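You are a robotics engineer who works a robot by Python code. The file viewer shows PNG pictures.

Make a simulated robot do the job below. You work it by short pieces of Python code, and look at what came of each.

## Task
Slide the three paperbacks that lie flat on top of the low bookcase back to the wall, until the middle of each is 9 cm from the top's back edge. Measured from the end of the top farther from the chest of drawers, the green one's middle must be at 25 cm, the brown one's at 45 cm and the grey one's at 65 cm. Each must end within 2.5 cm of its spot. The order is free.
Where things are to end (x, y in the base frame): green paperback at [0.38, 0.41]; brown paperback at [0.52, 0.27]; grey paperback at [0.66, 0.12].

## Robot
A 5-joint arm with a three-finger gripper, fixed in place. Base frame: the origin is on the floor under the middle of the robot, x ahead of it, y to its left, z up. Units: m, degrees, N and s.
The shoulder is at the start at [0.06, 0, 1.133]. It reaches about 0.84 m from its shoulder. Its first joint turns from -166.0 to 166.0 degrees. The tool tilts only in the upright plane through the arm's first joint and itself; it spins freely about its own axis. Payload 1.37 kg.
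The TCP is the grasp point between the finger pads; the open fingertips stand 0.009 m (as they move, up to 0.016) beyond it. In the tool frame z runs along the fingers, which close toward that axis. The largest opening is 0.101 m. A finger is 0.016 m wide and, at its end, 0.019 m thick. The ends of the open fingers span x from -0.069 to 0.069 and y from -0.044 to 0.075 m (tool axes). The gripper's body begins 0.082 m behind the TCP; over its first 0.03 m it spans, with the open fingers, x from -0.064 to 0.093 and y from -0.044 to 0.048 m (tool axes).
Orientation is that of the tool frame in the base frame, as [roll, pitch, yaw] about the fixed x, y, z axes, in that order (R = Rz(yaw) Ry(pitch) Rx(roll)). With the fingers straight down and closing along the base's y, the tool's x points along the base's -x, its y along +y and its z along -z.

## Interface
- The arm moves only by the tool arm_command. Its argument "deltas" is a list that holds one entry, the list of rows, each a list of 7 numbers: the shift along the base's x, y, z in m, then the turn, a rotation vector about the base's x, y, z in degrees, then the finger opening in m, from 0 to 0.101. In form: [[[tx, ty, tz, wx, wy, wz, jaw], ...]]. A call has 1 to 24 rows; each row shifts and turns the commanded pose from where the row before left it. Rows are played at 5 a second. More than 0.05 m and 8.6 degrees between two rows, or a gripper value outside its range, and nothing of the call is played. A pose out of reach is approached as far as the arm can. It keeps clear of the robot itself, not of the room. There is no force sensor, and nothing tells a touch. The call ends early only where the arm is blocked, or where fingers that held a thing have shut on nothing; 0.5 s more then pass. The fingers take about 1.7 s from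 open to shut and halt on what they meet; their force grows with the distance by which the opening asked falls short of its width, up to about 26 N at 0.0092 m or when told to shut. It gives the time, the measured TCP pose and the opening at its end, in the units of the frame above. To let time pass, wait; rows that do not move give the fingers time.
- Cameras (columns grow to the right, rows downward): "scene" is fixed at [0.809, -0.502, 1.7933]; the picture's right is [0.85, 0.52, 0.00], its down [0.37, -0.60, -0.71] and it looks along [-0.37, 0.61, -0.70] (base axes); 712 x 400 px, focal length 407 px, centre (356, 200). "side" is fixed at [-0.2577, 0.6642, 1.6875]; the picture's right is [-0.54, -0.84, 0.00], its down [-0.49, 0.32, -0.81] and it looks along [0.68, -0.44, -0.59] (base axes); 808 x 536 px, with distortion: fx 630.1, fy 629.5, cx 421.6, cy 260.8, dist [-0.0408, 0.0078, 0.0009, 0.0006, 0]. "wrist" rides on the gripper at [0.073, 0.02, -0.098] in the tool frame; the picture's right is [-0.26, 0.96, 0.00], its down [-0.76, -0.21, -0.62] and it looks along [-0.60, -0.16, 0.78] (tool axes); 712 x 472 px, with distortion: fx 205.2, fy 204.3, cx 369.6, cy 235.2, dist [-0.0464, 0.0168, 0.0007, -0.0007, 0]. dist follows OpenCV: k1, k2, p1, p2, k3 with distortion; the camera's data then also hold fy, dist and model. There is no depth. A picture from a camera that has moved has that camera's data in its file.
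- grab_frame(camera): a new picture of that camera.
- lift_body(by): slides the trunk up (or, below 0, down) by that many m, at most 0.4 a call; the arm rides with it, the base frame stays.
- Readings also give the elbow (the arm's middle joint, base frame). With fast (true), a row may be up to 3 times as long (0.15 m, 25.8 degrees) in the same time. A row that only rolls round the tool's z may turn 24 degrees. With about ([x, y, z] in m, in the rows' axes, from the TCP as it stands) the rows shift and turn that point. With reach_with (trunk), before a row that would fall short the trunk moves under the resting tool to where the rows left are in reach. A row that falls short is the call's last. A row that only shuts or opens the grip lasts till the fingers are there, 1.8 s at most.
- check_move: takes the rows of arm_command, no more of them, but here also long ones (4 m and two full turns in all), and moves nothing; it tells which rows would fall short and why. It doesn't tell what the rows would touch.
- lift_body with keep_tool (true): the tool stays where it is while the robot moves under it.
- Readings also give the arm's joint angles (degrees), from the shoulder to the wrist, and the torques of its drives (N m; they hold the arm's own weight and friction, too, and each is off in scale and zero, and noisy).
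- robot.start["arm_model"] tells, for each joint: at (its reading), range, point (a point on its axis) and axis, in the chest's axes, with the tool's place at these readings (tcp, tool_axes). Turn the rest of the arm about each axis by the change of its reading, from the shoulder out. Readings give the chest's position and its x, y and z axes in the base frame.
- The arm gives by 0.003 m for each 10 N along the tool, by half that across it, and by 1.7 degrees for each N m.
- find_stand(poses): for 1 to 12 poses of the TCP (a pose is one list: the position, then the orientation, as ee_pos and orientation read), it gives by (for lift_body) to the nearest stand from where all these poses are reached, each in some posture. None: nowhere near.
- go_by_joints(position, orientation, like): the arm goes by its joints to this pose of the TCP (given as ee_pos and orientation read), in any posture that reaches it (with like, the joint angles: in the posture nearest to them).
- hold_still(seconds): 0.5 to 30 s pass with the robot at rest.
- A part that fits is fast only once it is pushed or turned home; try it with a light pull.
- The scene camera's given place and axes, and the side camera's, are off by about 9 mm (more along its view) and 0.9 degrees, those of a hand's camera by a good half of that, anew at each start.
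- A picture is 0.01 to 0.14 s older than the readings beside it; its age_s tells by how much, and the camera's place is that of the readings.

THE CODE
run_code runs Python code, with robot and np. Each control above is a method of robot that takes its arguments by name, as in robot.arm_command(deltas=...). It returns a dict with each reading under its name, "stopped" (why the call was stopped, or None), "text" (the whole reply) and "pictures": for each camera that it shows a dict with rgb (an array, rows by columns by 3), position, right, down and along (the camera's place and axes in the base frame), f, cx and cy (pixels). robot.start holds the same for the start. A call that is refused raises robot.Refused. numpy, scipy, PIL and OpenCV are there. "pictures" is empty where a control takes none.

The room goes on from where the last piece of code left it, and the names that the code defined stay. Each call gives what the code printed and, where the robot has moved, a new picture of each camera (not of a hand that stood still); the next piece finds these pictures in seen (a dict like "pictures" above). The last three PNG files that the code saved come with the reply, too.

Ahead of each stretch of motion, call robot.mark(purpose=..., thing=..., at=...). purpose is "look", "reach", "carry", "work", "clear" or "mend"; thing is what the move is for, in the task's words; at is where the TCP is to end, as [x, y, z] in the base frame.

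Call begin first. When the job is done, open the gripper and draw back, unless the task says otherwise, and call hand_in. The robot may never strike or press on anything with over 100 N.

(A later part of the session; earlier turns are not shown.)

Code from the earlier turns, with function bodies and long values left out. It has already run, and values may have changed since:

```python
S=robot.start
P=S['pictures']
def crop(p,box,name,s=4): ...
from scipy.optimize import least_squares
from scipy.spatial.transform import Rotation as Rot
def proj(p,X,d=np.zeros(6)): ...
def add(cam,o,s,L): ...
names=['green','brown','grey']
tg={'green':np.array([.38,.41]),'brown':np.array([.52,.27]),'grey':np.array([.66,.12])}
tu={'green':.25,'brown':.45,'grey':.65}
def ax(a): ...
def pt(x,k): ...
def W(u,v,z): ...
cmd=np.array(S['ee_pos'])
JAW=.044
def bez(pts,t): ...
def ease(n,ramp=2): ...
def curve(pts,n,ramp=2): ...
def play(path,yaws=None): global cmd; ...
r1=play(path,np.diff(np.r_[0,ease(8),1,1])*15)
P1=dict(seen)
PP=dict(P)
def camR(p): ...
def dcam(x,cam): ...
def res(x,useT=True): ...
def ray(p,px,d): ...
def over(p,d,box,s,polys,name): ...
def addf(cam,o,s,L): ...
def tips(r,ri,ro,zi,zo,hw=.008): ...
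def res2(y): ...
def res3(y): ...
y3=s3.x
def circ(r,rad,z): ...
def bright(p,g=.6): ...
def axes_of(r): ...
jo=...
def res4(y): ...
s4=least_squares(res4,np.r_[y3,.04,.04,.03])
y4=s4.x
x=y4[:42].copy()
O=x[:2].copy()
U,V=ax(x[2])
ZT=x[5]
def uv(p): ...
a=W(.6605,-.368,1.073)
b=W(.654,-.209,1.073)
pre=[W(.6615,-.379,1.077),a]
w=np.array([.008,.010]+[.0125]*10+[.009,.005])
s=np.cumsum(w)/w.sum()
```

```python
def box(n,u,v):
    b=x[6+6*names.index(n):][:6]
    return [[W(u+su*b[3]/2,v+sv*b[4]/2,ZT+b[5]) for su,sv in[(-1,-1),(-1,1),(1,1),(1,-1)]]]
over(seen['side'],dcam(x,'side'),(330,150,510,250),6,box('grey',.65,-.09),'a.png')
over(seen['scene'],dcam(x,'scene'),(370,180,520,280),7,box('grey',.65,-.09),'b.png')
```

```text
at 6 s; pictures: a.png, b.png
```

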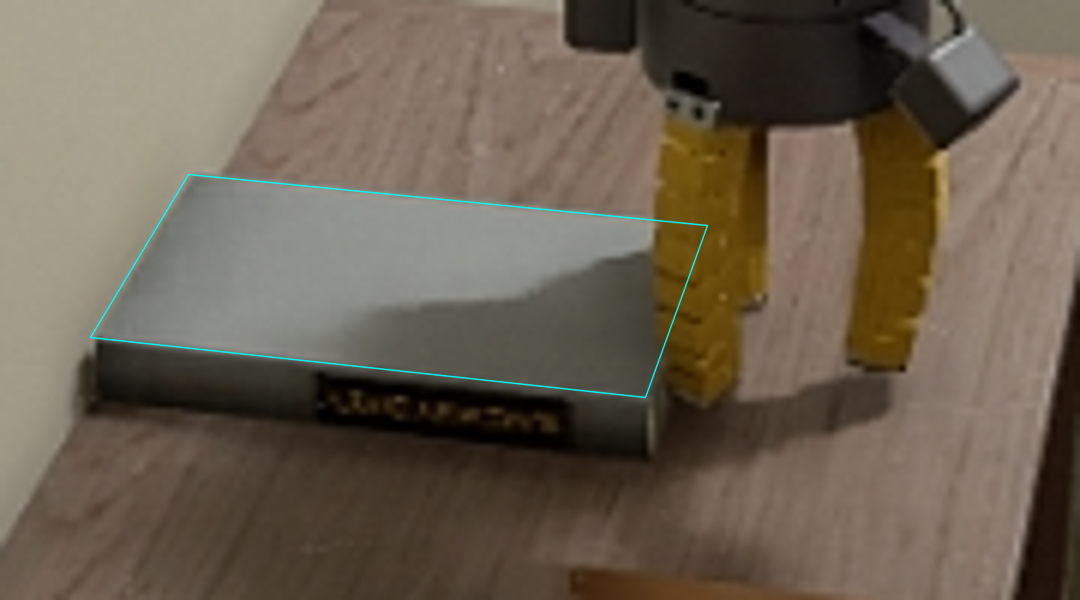

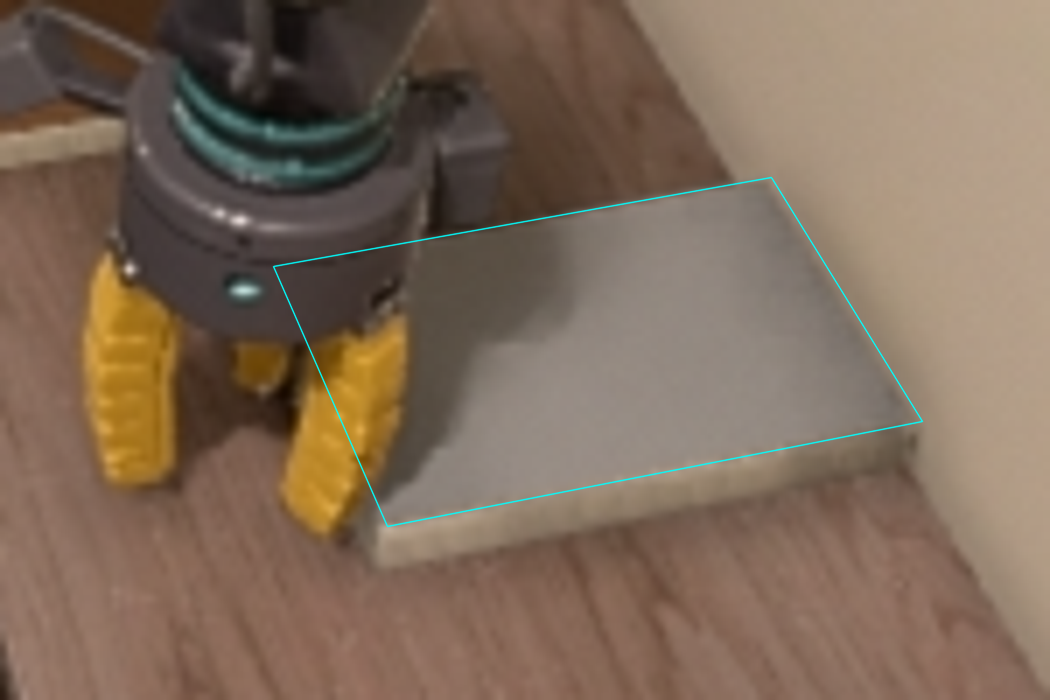

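```python
def clearance(path,n,u,v):
    b=x[6+6*names.index(n):][:6]; m=1
    pp=np.vstack([cmd,path])
    for p,q in zip(pp[:-1],pp[1:]):
        for t in np.linspace(0,1,6):
            c=p+(q-p)*t; cu,cv=uv(c)
            for du,dv in[(-.030,.0173),(.030,.0173),(0,-.0346)]:
                h=np.hypot(max(0,abs(cu+du-u)-b[3]/2),max(0,abs(cv+dv-v)-b[4]/2))-.012
                m=min(m,max(h,c[2]-.016-ZT-b[5]))
    return m
a=W(.459,-.374,1.0705); b=W(.453,-.2035,1.0705)
path=curve([cmd,W(.645,-.30,1.115),W(.47,-.44,1.125),a],10)
c=clearance(path,'brown',.4558,-.2415); print('clearance',c); assert c>.012
robot.mark(purpose='reach',thing='brown paperback',at=list(map(float,a)))
r3=play(path)
assert r3['stopped'] is None and np.linalg.norm(np.array(r3['ee_pos'])-a)<.004
robot.mark(purpose='work',thing='brown paperback',at=list(map(float,b)))
w=np.array([.008,.009,.010]+[.0125]*10+[.009,.005]); s=np.cumsum(w)/w.sum()
r4=play(np.array([a+(b-a)*t for t in s]))
```

```text
clearance 0.01722434735502201
t: 9.3
ee_pos: [0.3278, 0.0566, 1.0672]
orientation: [-180.0, 0.0, -165.0]
finger_gap: 0.0427
joint angles: [-11.9, 5.1, 0.0, 130.4, 0.0, 44.5, -3.2]
joint torques: [0.48, -7.09, 0.07, -5.56, 0.05, 0.07, 0.06]
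elbow: [0.1244, 0.0138, 1.465]
joints allow a turn about the tool's z of: [170.0, -160.0]
trunk travel left (down, up): [-0.532, 0.058]
chest position: [-0.0007, 0.0006, 1.1324]
chest axes: [[1.0, 0.0, 0.0005], [0.0, 1.0, -0.0008], [-0.0005, 0.0008, 1.0]]
cmd [0.3261 0.0587 1.0705]
Traceback (most recent call last):
  File "code14", line 17, in <module>
    assert r3['stopped'] is None and np.linalg.norm(np.array(r3['ee_pos'])-a)<.004
           ^^^^^^^^^^^^^^^^^^^^^^^^^^^^^^^^^^^^^^^^^^^^^^^^^^^^^^^^^^^^^^^^^^^^^^^
AssertionError
at 9 s; pictures: scene, wrist, side
```

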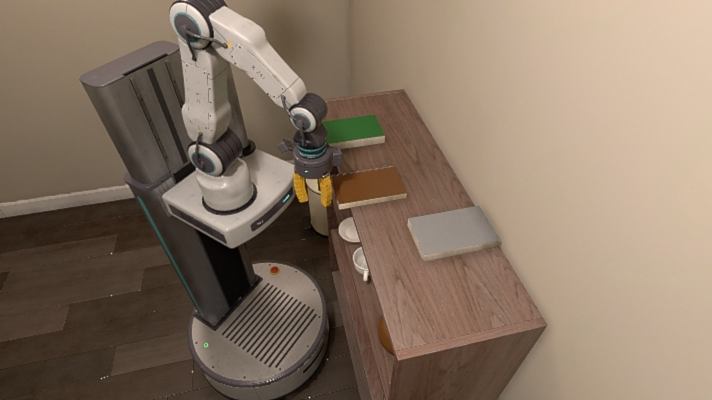

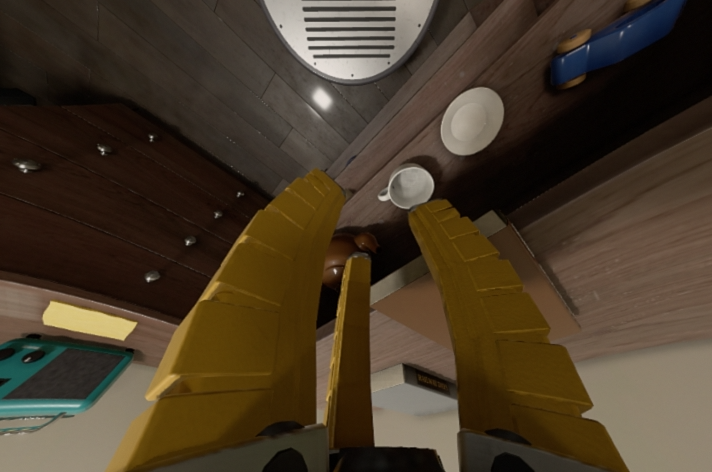

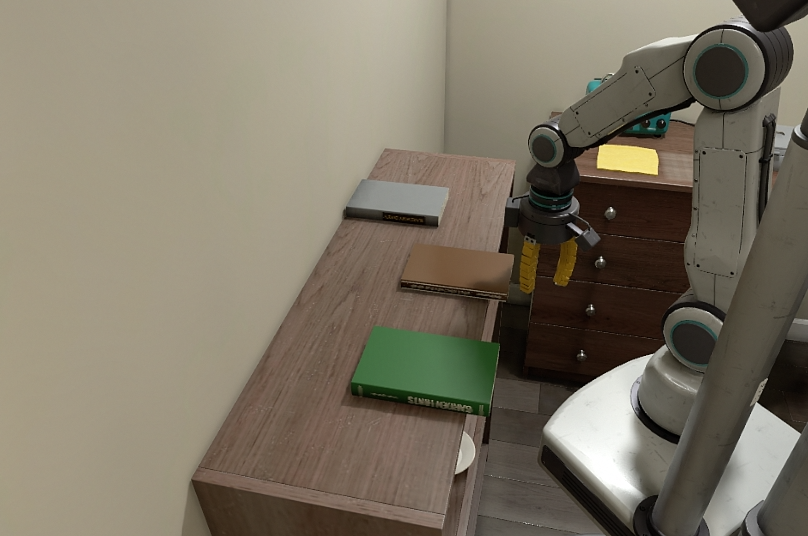

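```python
a=W(.458,-.374,1.0725); b=W(.4525,-.2035,1.072)
robot.mark(purpose='work',thing='brown paperback',at=list(map(float,b)))
w=np.array([.008,.009,.010]+[.0125]*10+[.009,.005]); s=np.cumsum(w)/w.sum()
r4=play(np.array([a+(b-a)*t for t in s]))
ps=robot.grab_frame(camera='side')['pictures']['side']; pc=robot.grab_frame(camera='scene')['pictures']['scene']
over(ps,dcam(x,'side'),(290,200,490,320),5,box('brown',.45,-.09),'a.png')
over(pc,dcam(x,'scene'),(345,130,495,230),7,box('brown',.45,-.09),'b.png')
```

```text
t: 12.8
ee_pos: [0.4426, 0.1812, 1.0722]
orientation: [-180.0, -0.1, -165.0]
finger_gap: 0.0426
joint angles: [-25.3, 26.7, 0.0, 95.7, 0.0, 57.6, 10.3]
joint torques: [-0.02, -13.21, 0.15, -6.16, 0.06, -0.18, 0.14]
elbow: [0.2268, 0.0798, 1.4204]
joints allow a turn about the tool's z of: [160.0, -180.0]
trunk travel left (down, up): [-0.532, 0.058]
chest position: [-0.0004, 0.001, 1.1324]
chest axes: [[1.0, 0.0, 0.0002], [0.0, 1.0, -0.0011], [-0.0002, 0.0011, 1.0]]
cmd [0.4421 0.1838 1.072 ]
at 13 s; pictures: scene, wrist, side, a.png, b.png
```

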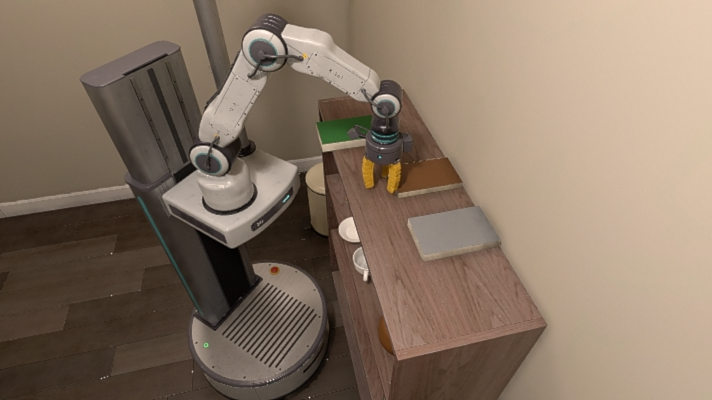

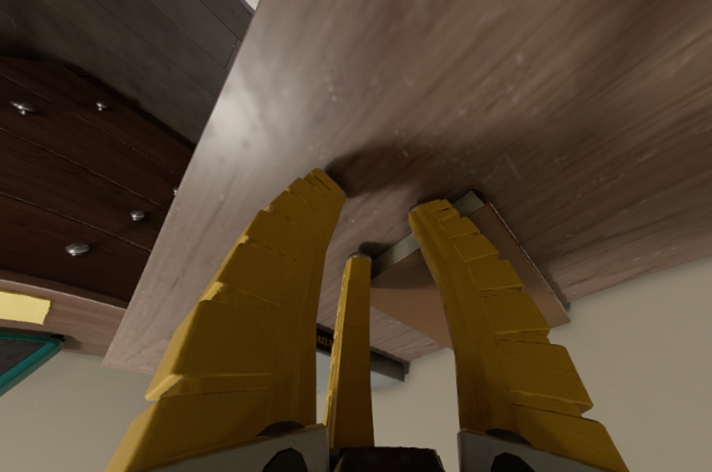

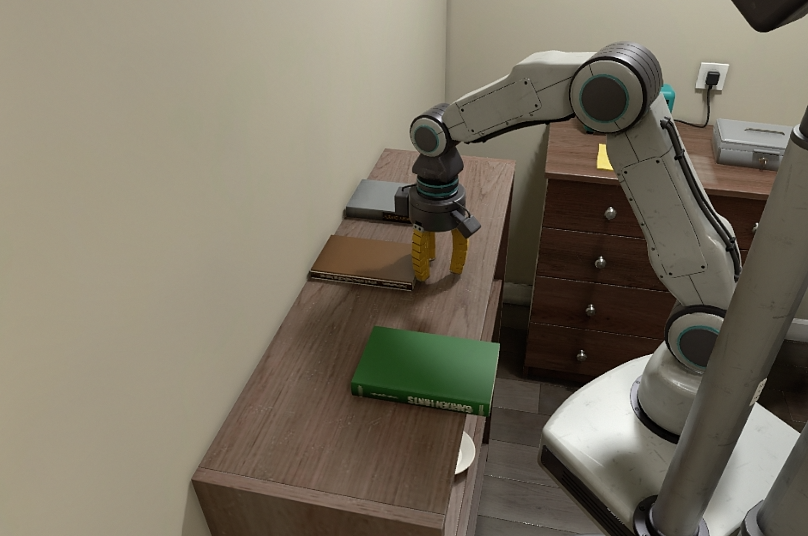

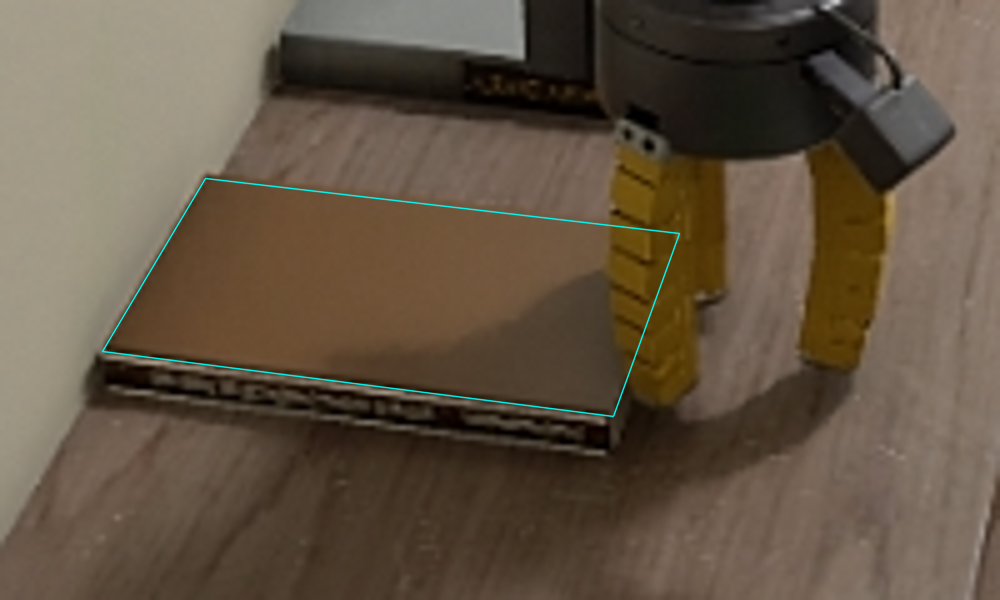

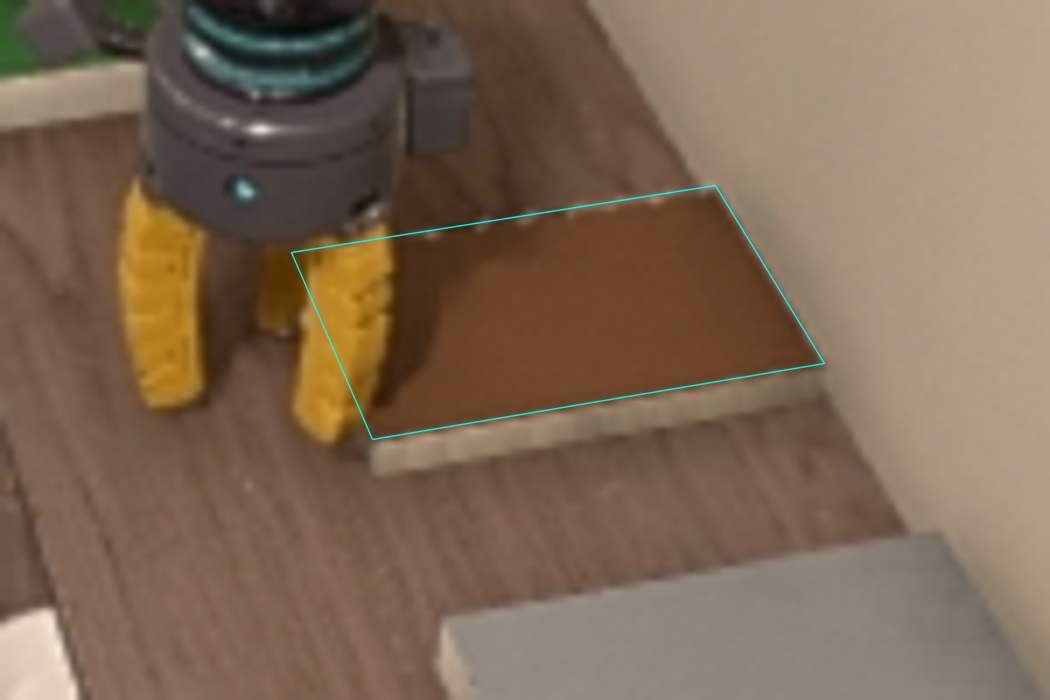

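```python
a=W(.205,-.374,1.075); b=W(.2385,-.2100,1.074)
path=curve([cmd,W(.44,-.31,1.12),W(.235,-.44,1.135),a],11)
c=clearance(path,'green',.2212,-.2367); print('clearance',c); assert c>.012
t=robot.check_move(deltas=[[[*map(float,q),0,0,0,JAW] for q in np.diff(np.vstack([cmd,path,b]),axis=0)]])['text']; print(t); assert 'every row is in reach' in t
robot.mark(purpose='reach',thing='green paperback',at=list(map(float,a)))
r5=play(path)
assert r5['stopped'] is None and np.linalg.norm(np.array(r5['ee_pos'])-a)<.007 and r5['ee_pos'][2]>1.0695
robot.mark(purpose='work',thing='green paperback',at=list(map(float,b)))
w=np.array([.008,.009,.010]+[.0125]*10+[.009,.005]); s=np.cumsum(w)/w.sum()
r6=play(np.array([a+(b-a)*t for t in s]))
ps=robot.grab_frame(camera='side')['pictures']['side']; pc=robot.grab_frame(camera='scene')['pictures']['scene']
over(ps,dcam(x,'side'),(240,260,460,400),5,box('green',.25,-.09),'a.png')
over(pc,dcam(x,'scene'),(320,80,470,180),7,box('green',.25,-.09),'b.png')
```

```text
clearance 0.017260515157820937
every row is in reach
t: 15.4
ee_pos: [0.1459, 0.2366, 1.076]
orientation: [-179.9, 0.0, -165.0]
finger_gap: 0.0426
joint angles: [-69.5, 0.8, 0.0, 133.8, 0.0, 45.5, 54.5]
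joint torques: [-0.22, -6.9, -0.02, -5.04, 0.09, -0.15, 0.11]
elbow: [0.0738, 0.0363, 1.4684]
joints allow a turn about the tool's z of: [110.0, -220.0]
trunk travel left (down, up): [-0.532, 0.058]
chest position: [-0.0012, 0.0011, 1.1324]
chest axes: [[1.0, 0.0, 0.0009], [0.0, 1.0, -0.0012], [-0.0009, 0.0012, 1.0]]
cmd [0.1465 0.2383 1.075 ]
t: 18.9
ee_pos: [0.2875, 0.3291, 1.0748]
orientation: [-180.0, 0.0, -165.0]
finger_gap: 0.0424
joint angles: [-55.2, 22.7, 0.0, 102.1, 0.0, 55.2, 40.1]
joint torques: [0.03, -13.02, 0.37, -5.5, 0.1, -0.38, 0.15]
elbow: [0.1536, 0.1346, 1.4305]
joints allow a turn about the tool's z of: [130.0, -210.0]
trunk travel left (down, up): [-0.532, 0.058]
chest position: [-0.0012, 0.0003, 1.1335]
chest axes: [[1.0, 0.0, 0.0006], [0.0, 1.0, -0.0015], [-0.0006, 0.0015, 1.0]]
cmd [0.2862 0.3306 1.074 ]
at 19 s; pictures: scene, wrist, side, a.png, b.png
```

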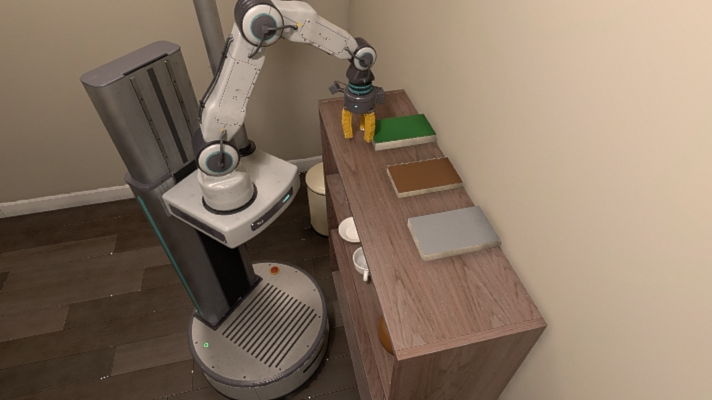

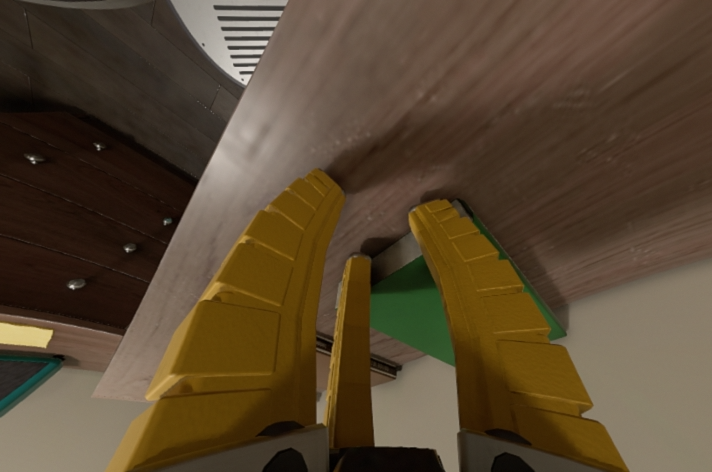

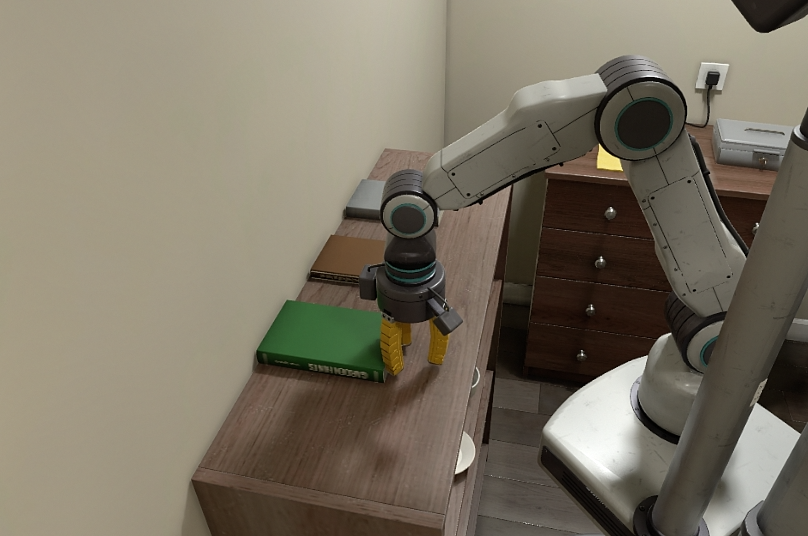

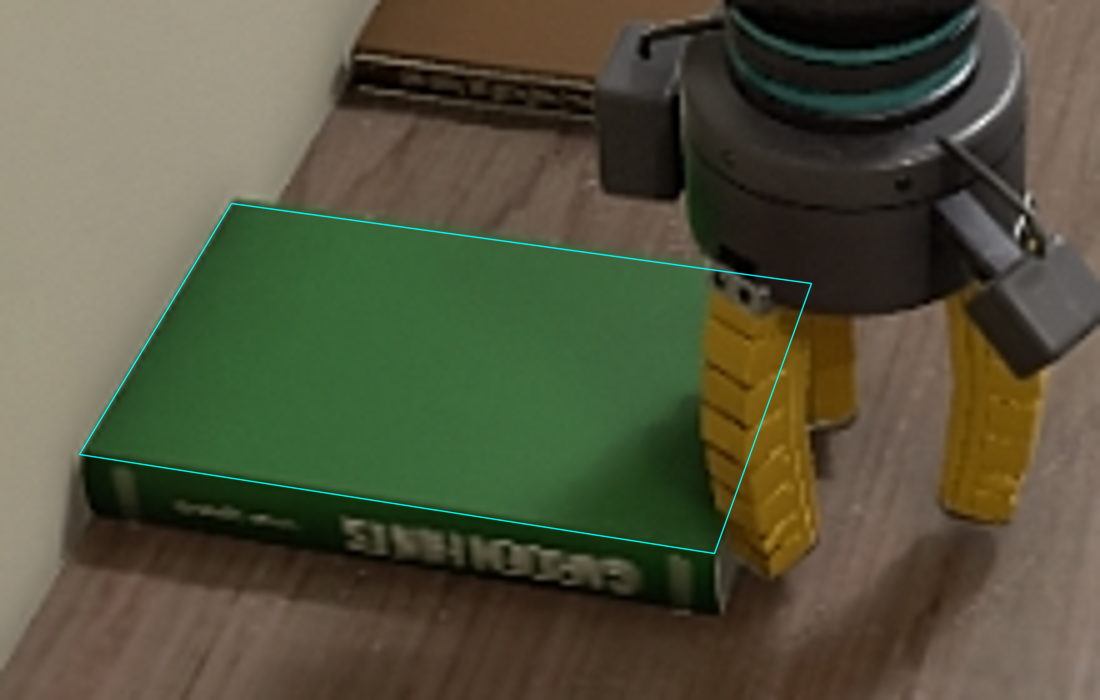

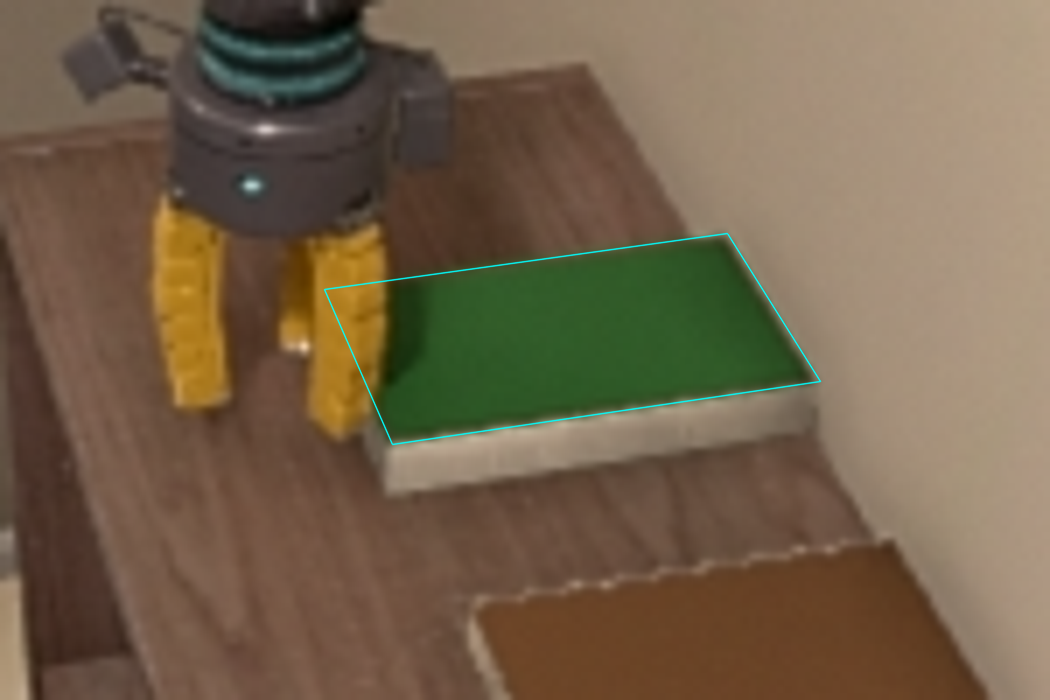

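```python
g=W(.27,-.32,1.24)
path=curve([cmd,W(.24,-.29,1.11),g],8)
d=np.diff(np.vstack([cmd,path]),axis=0)
robot.mark(purpose='clear',thing='green paperback',at=list(map(float,g)))
r7=robot.arm_command(deltas=[[[*map(float,q),0,0,0,JAW if i<3 else .1] for i,q in enumerate(d)]]); cmd=g; print(r7['text'])
ps=robot.grab_frame(camera='side')['pictures']['side']; pc=robot.grab_frame(camera='scene')['pictures']['scene']
B=sum([box(n,tu[n],-.09) for n in names],[])
over(ps,dcam(x,'side'),(230,140,540,420),4,B,'a.png')
over(pc,dcam(x,'scene'),(310,80,530,290),5,B,'b.png')
```

```text
t: 20.9
ee_pos: [0.2306, 0.2292, 1.2397]
orientation: [-180.0, 0.0, -164.9]
finger_gap: 0.0976
joint angles: [-53.1, -2.6, 0.0, 99.4, 0.0, 83.3, 38.0]
joint torques: [0.5, -6.3, 0.22, -5.94, 0.12, -0.06, 0.07]
elbow: [0.073, 0.0167, 1.4698]
joints allow a turn about the tool's z of: [130.0, -210.0]
trunk travel left (down, up): [-0.532, 0.058]
chest position: [-0.0014, -0.0001, 1.1335]
chest axes: [[1.0, 0.0, 0.0008], [0.0, 1.0, -0.0011], [-0.0008, 0.0011, 1.0]]
at 21 s; pictures: scene, wrist, side, a.png, b.png
```

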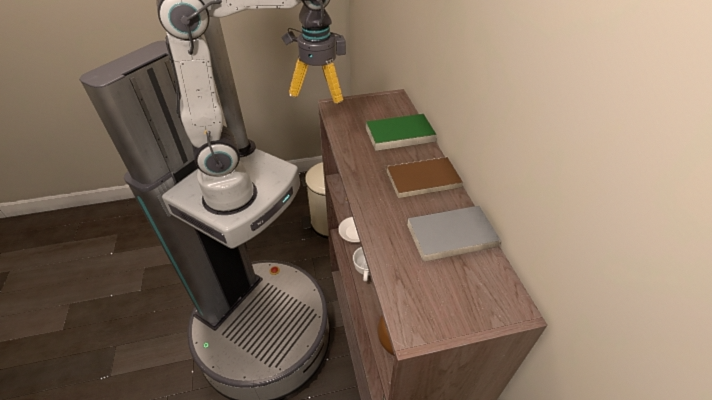

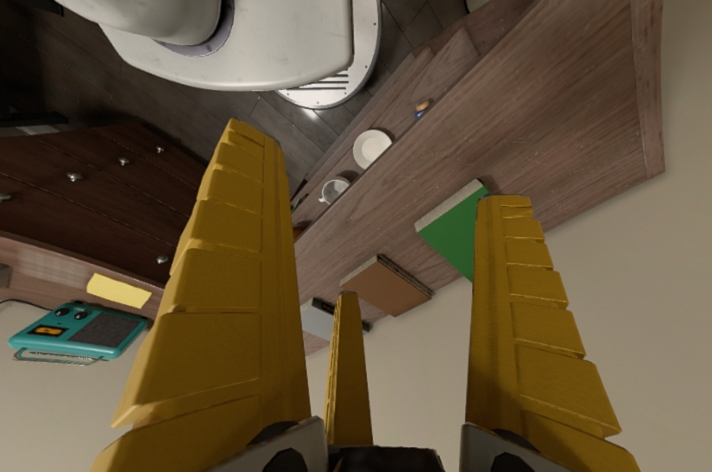

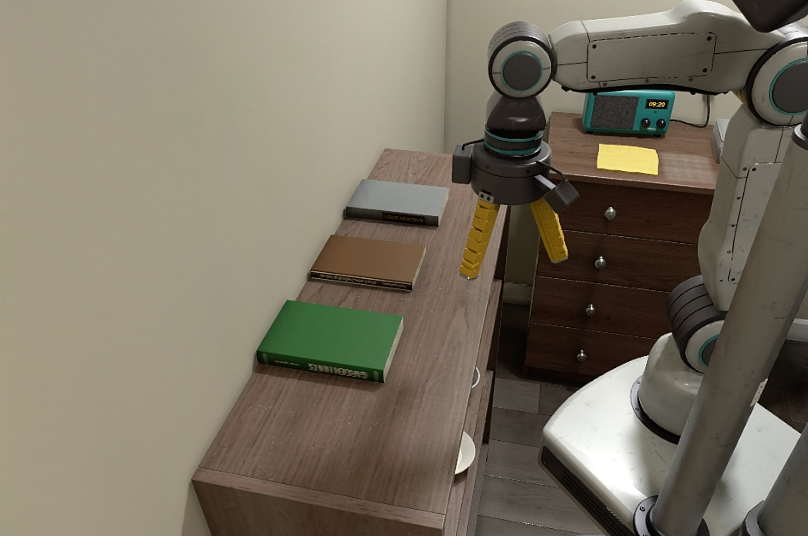

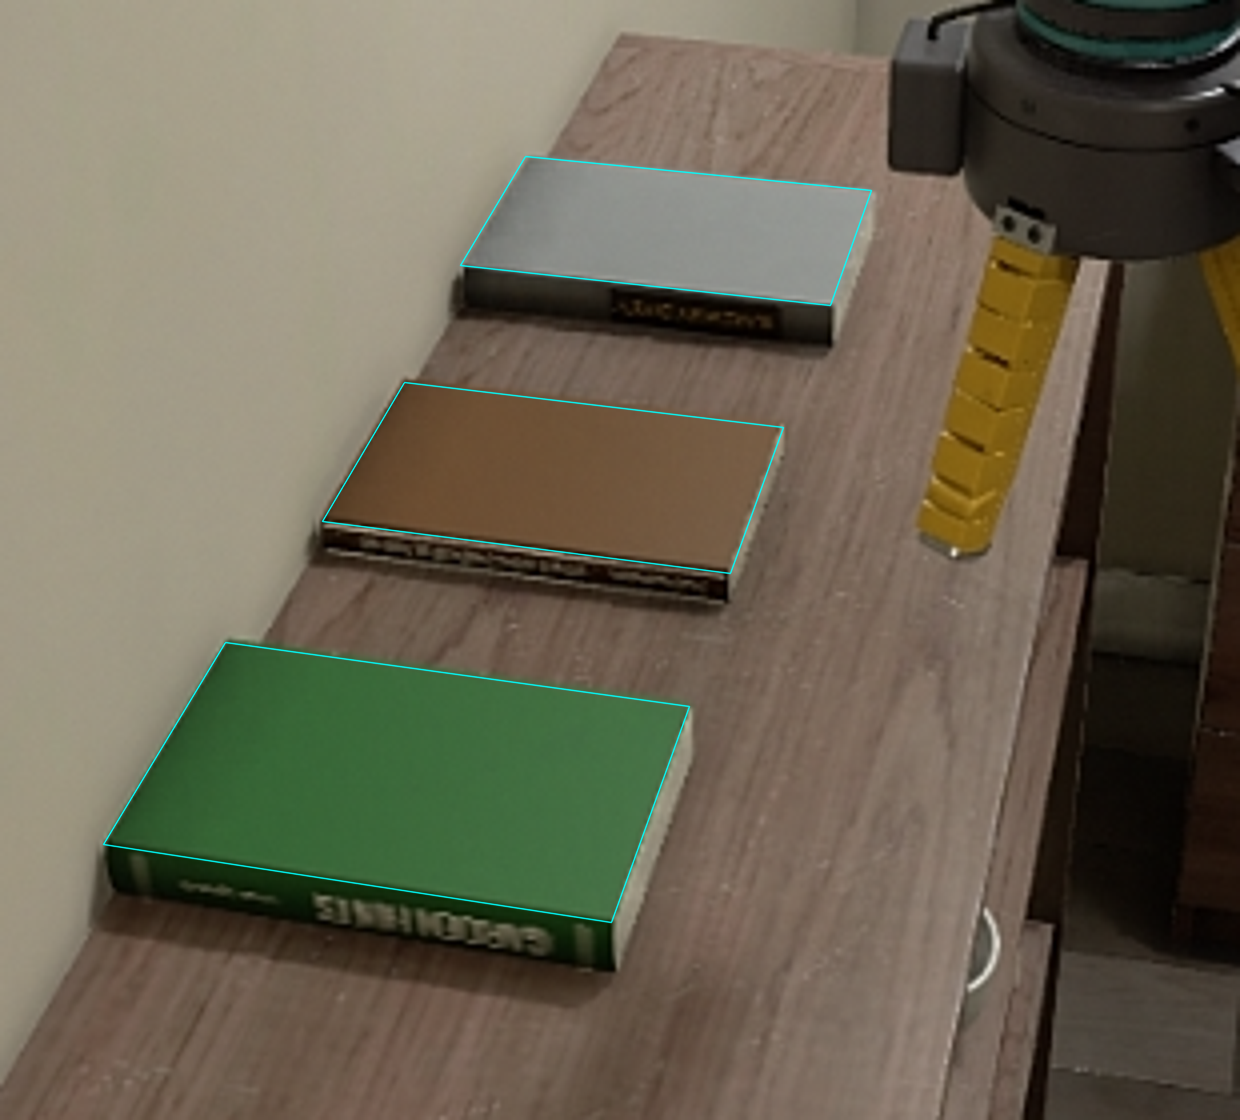

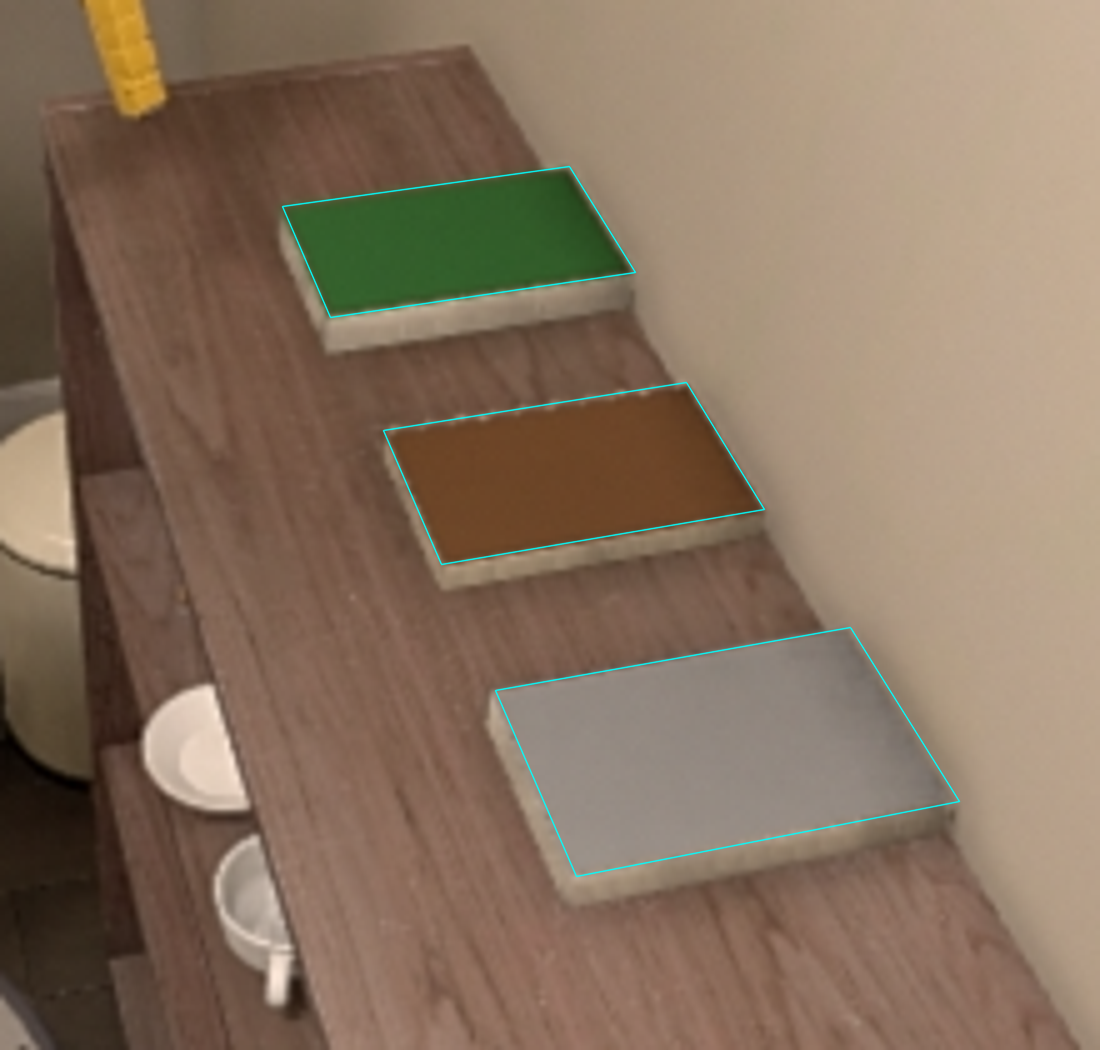

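Request:
hand_in()

```text
Handed in.
```

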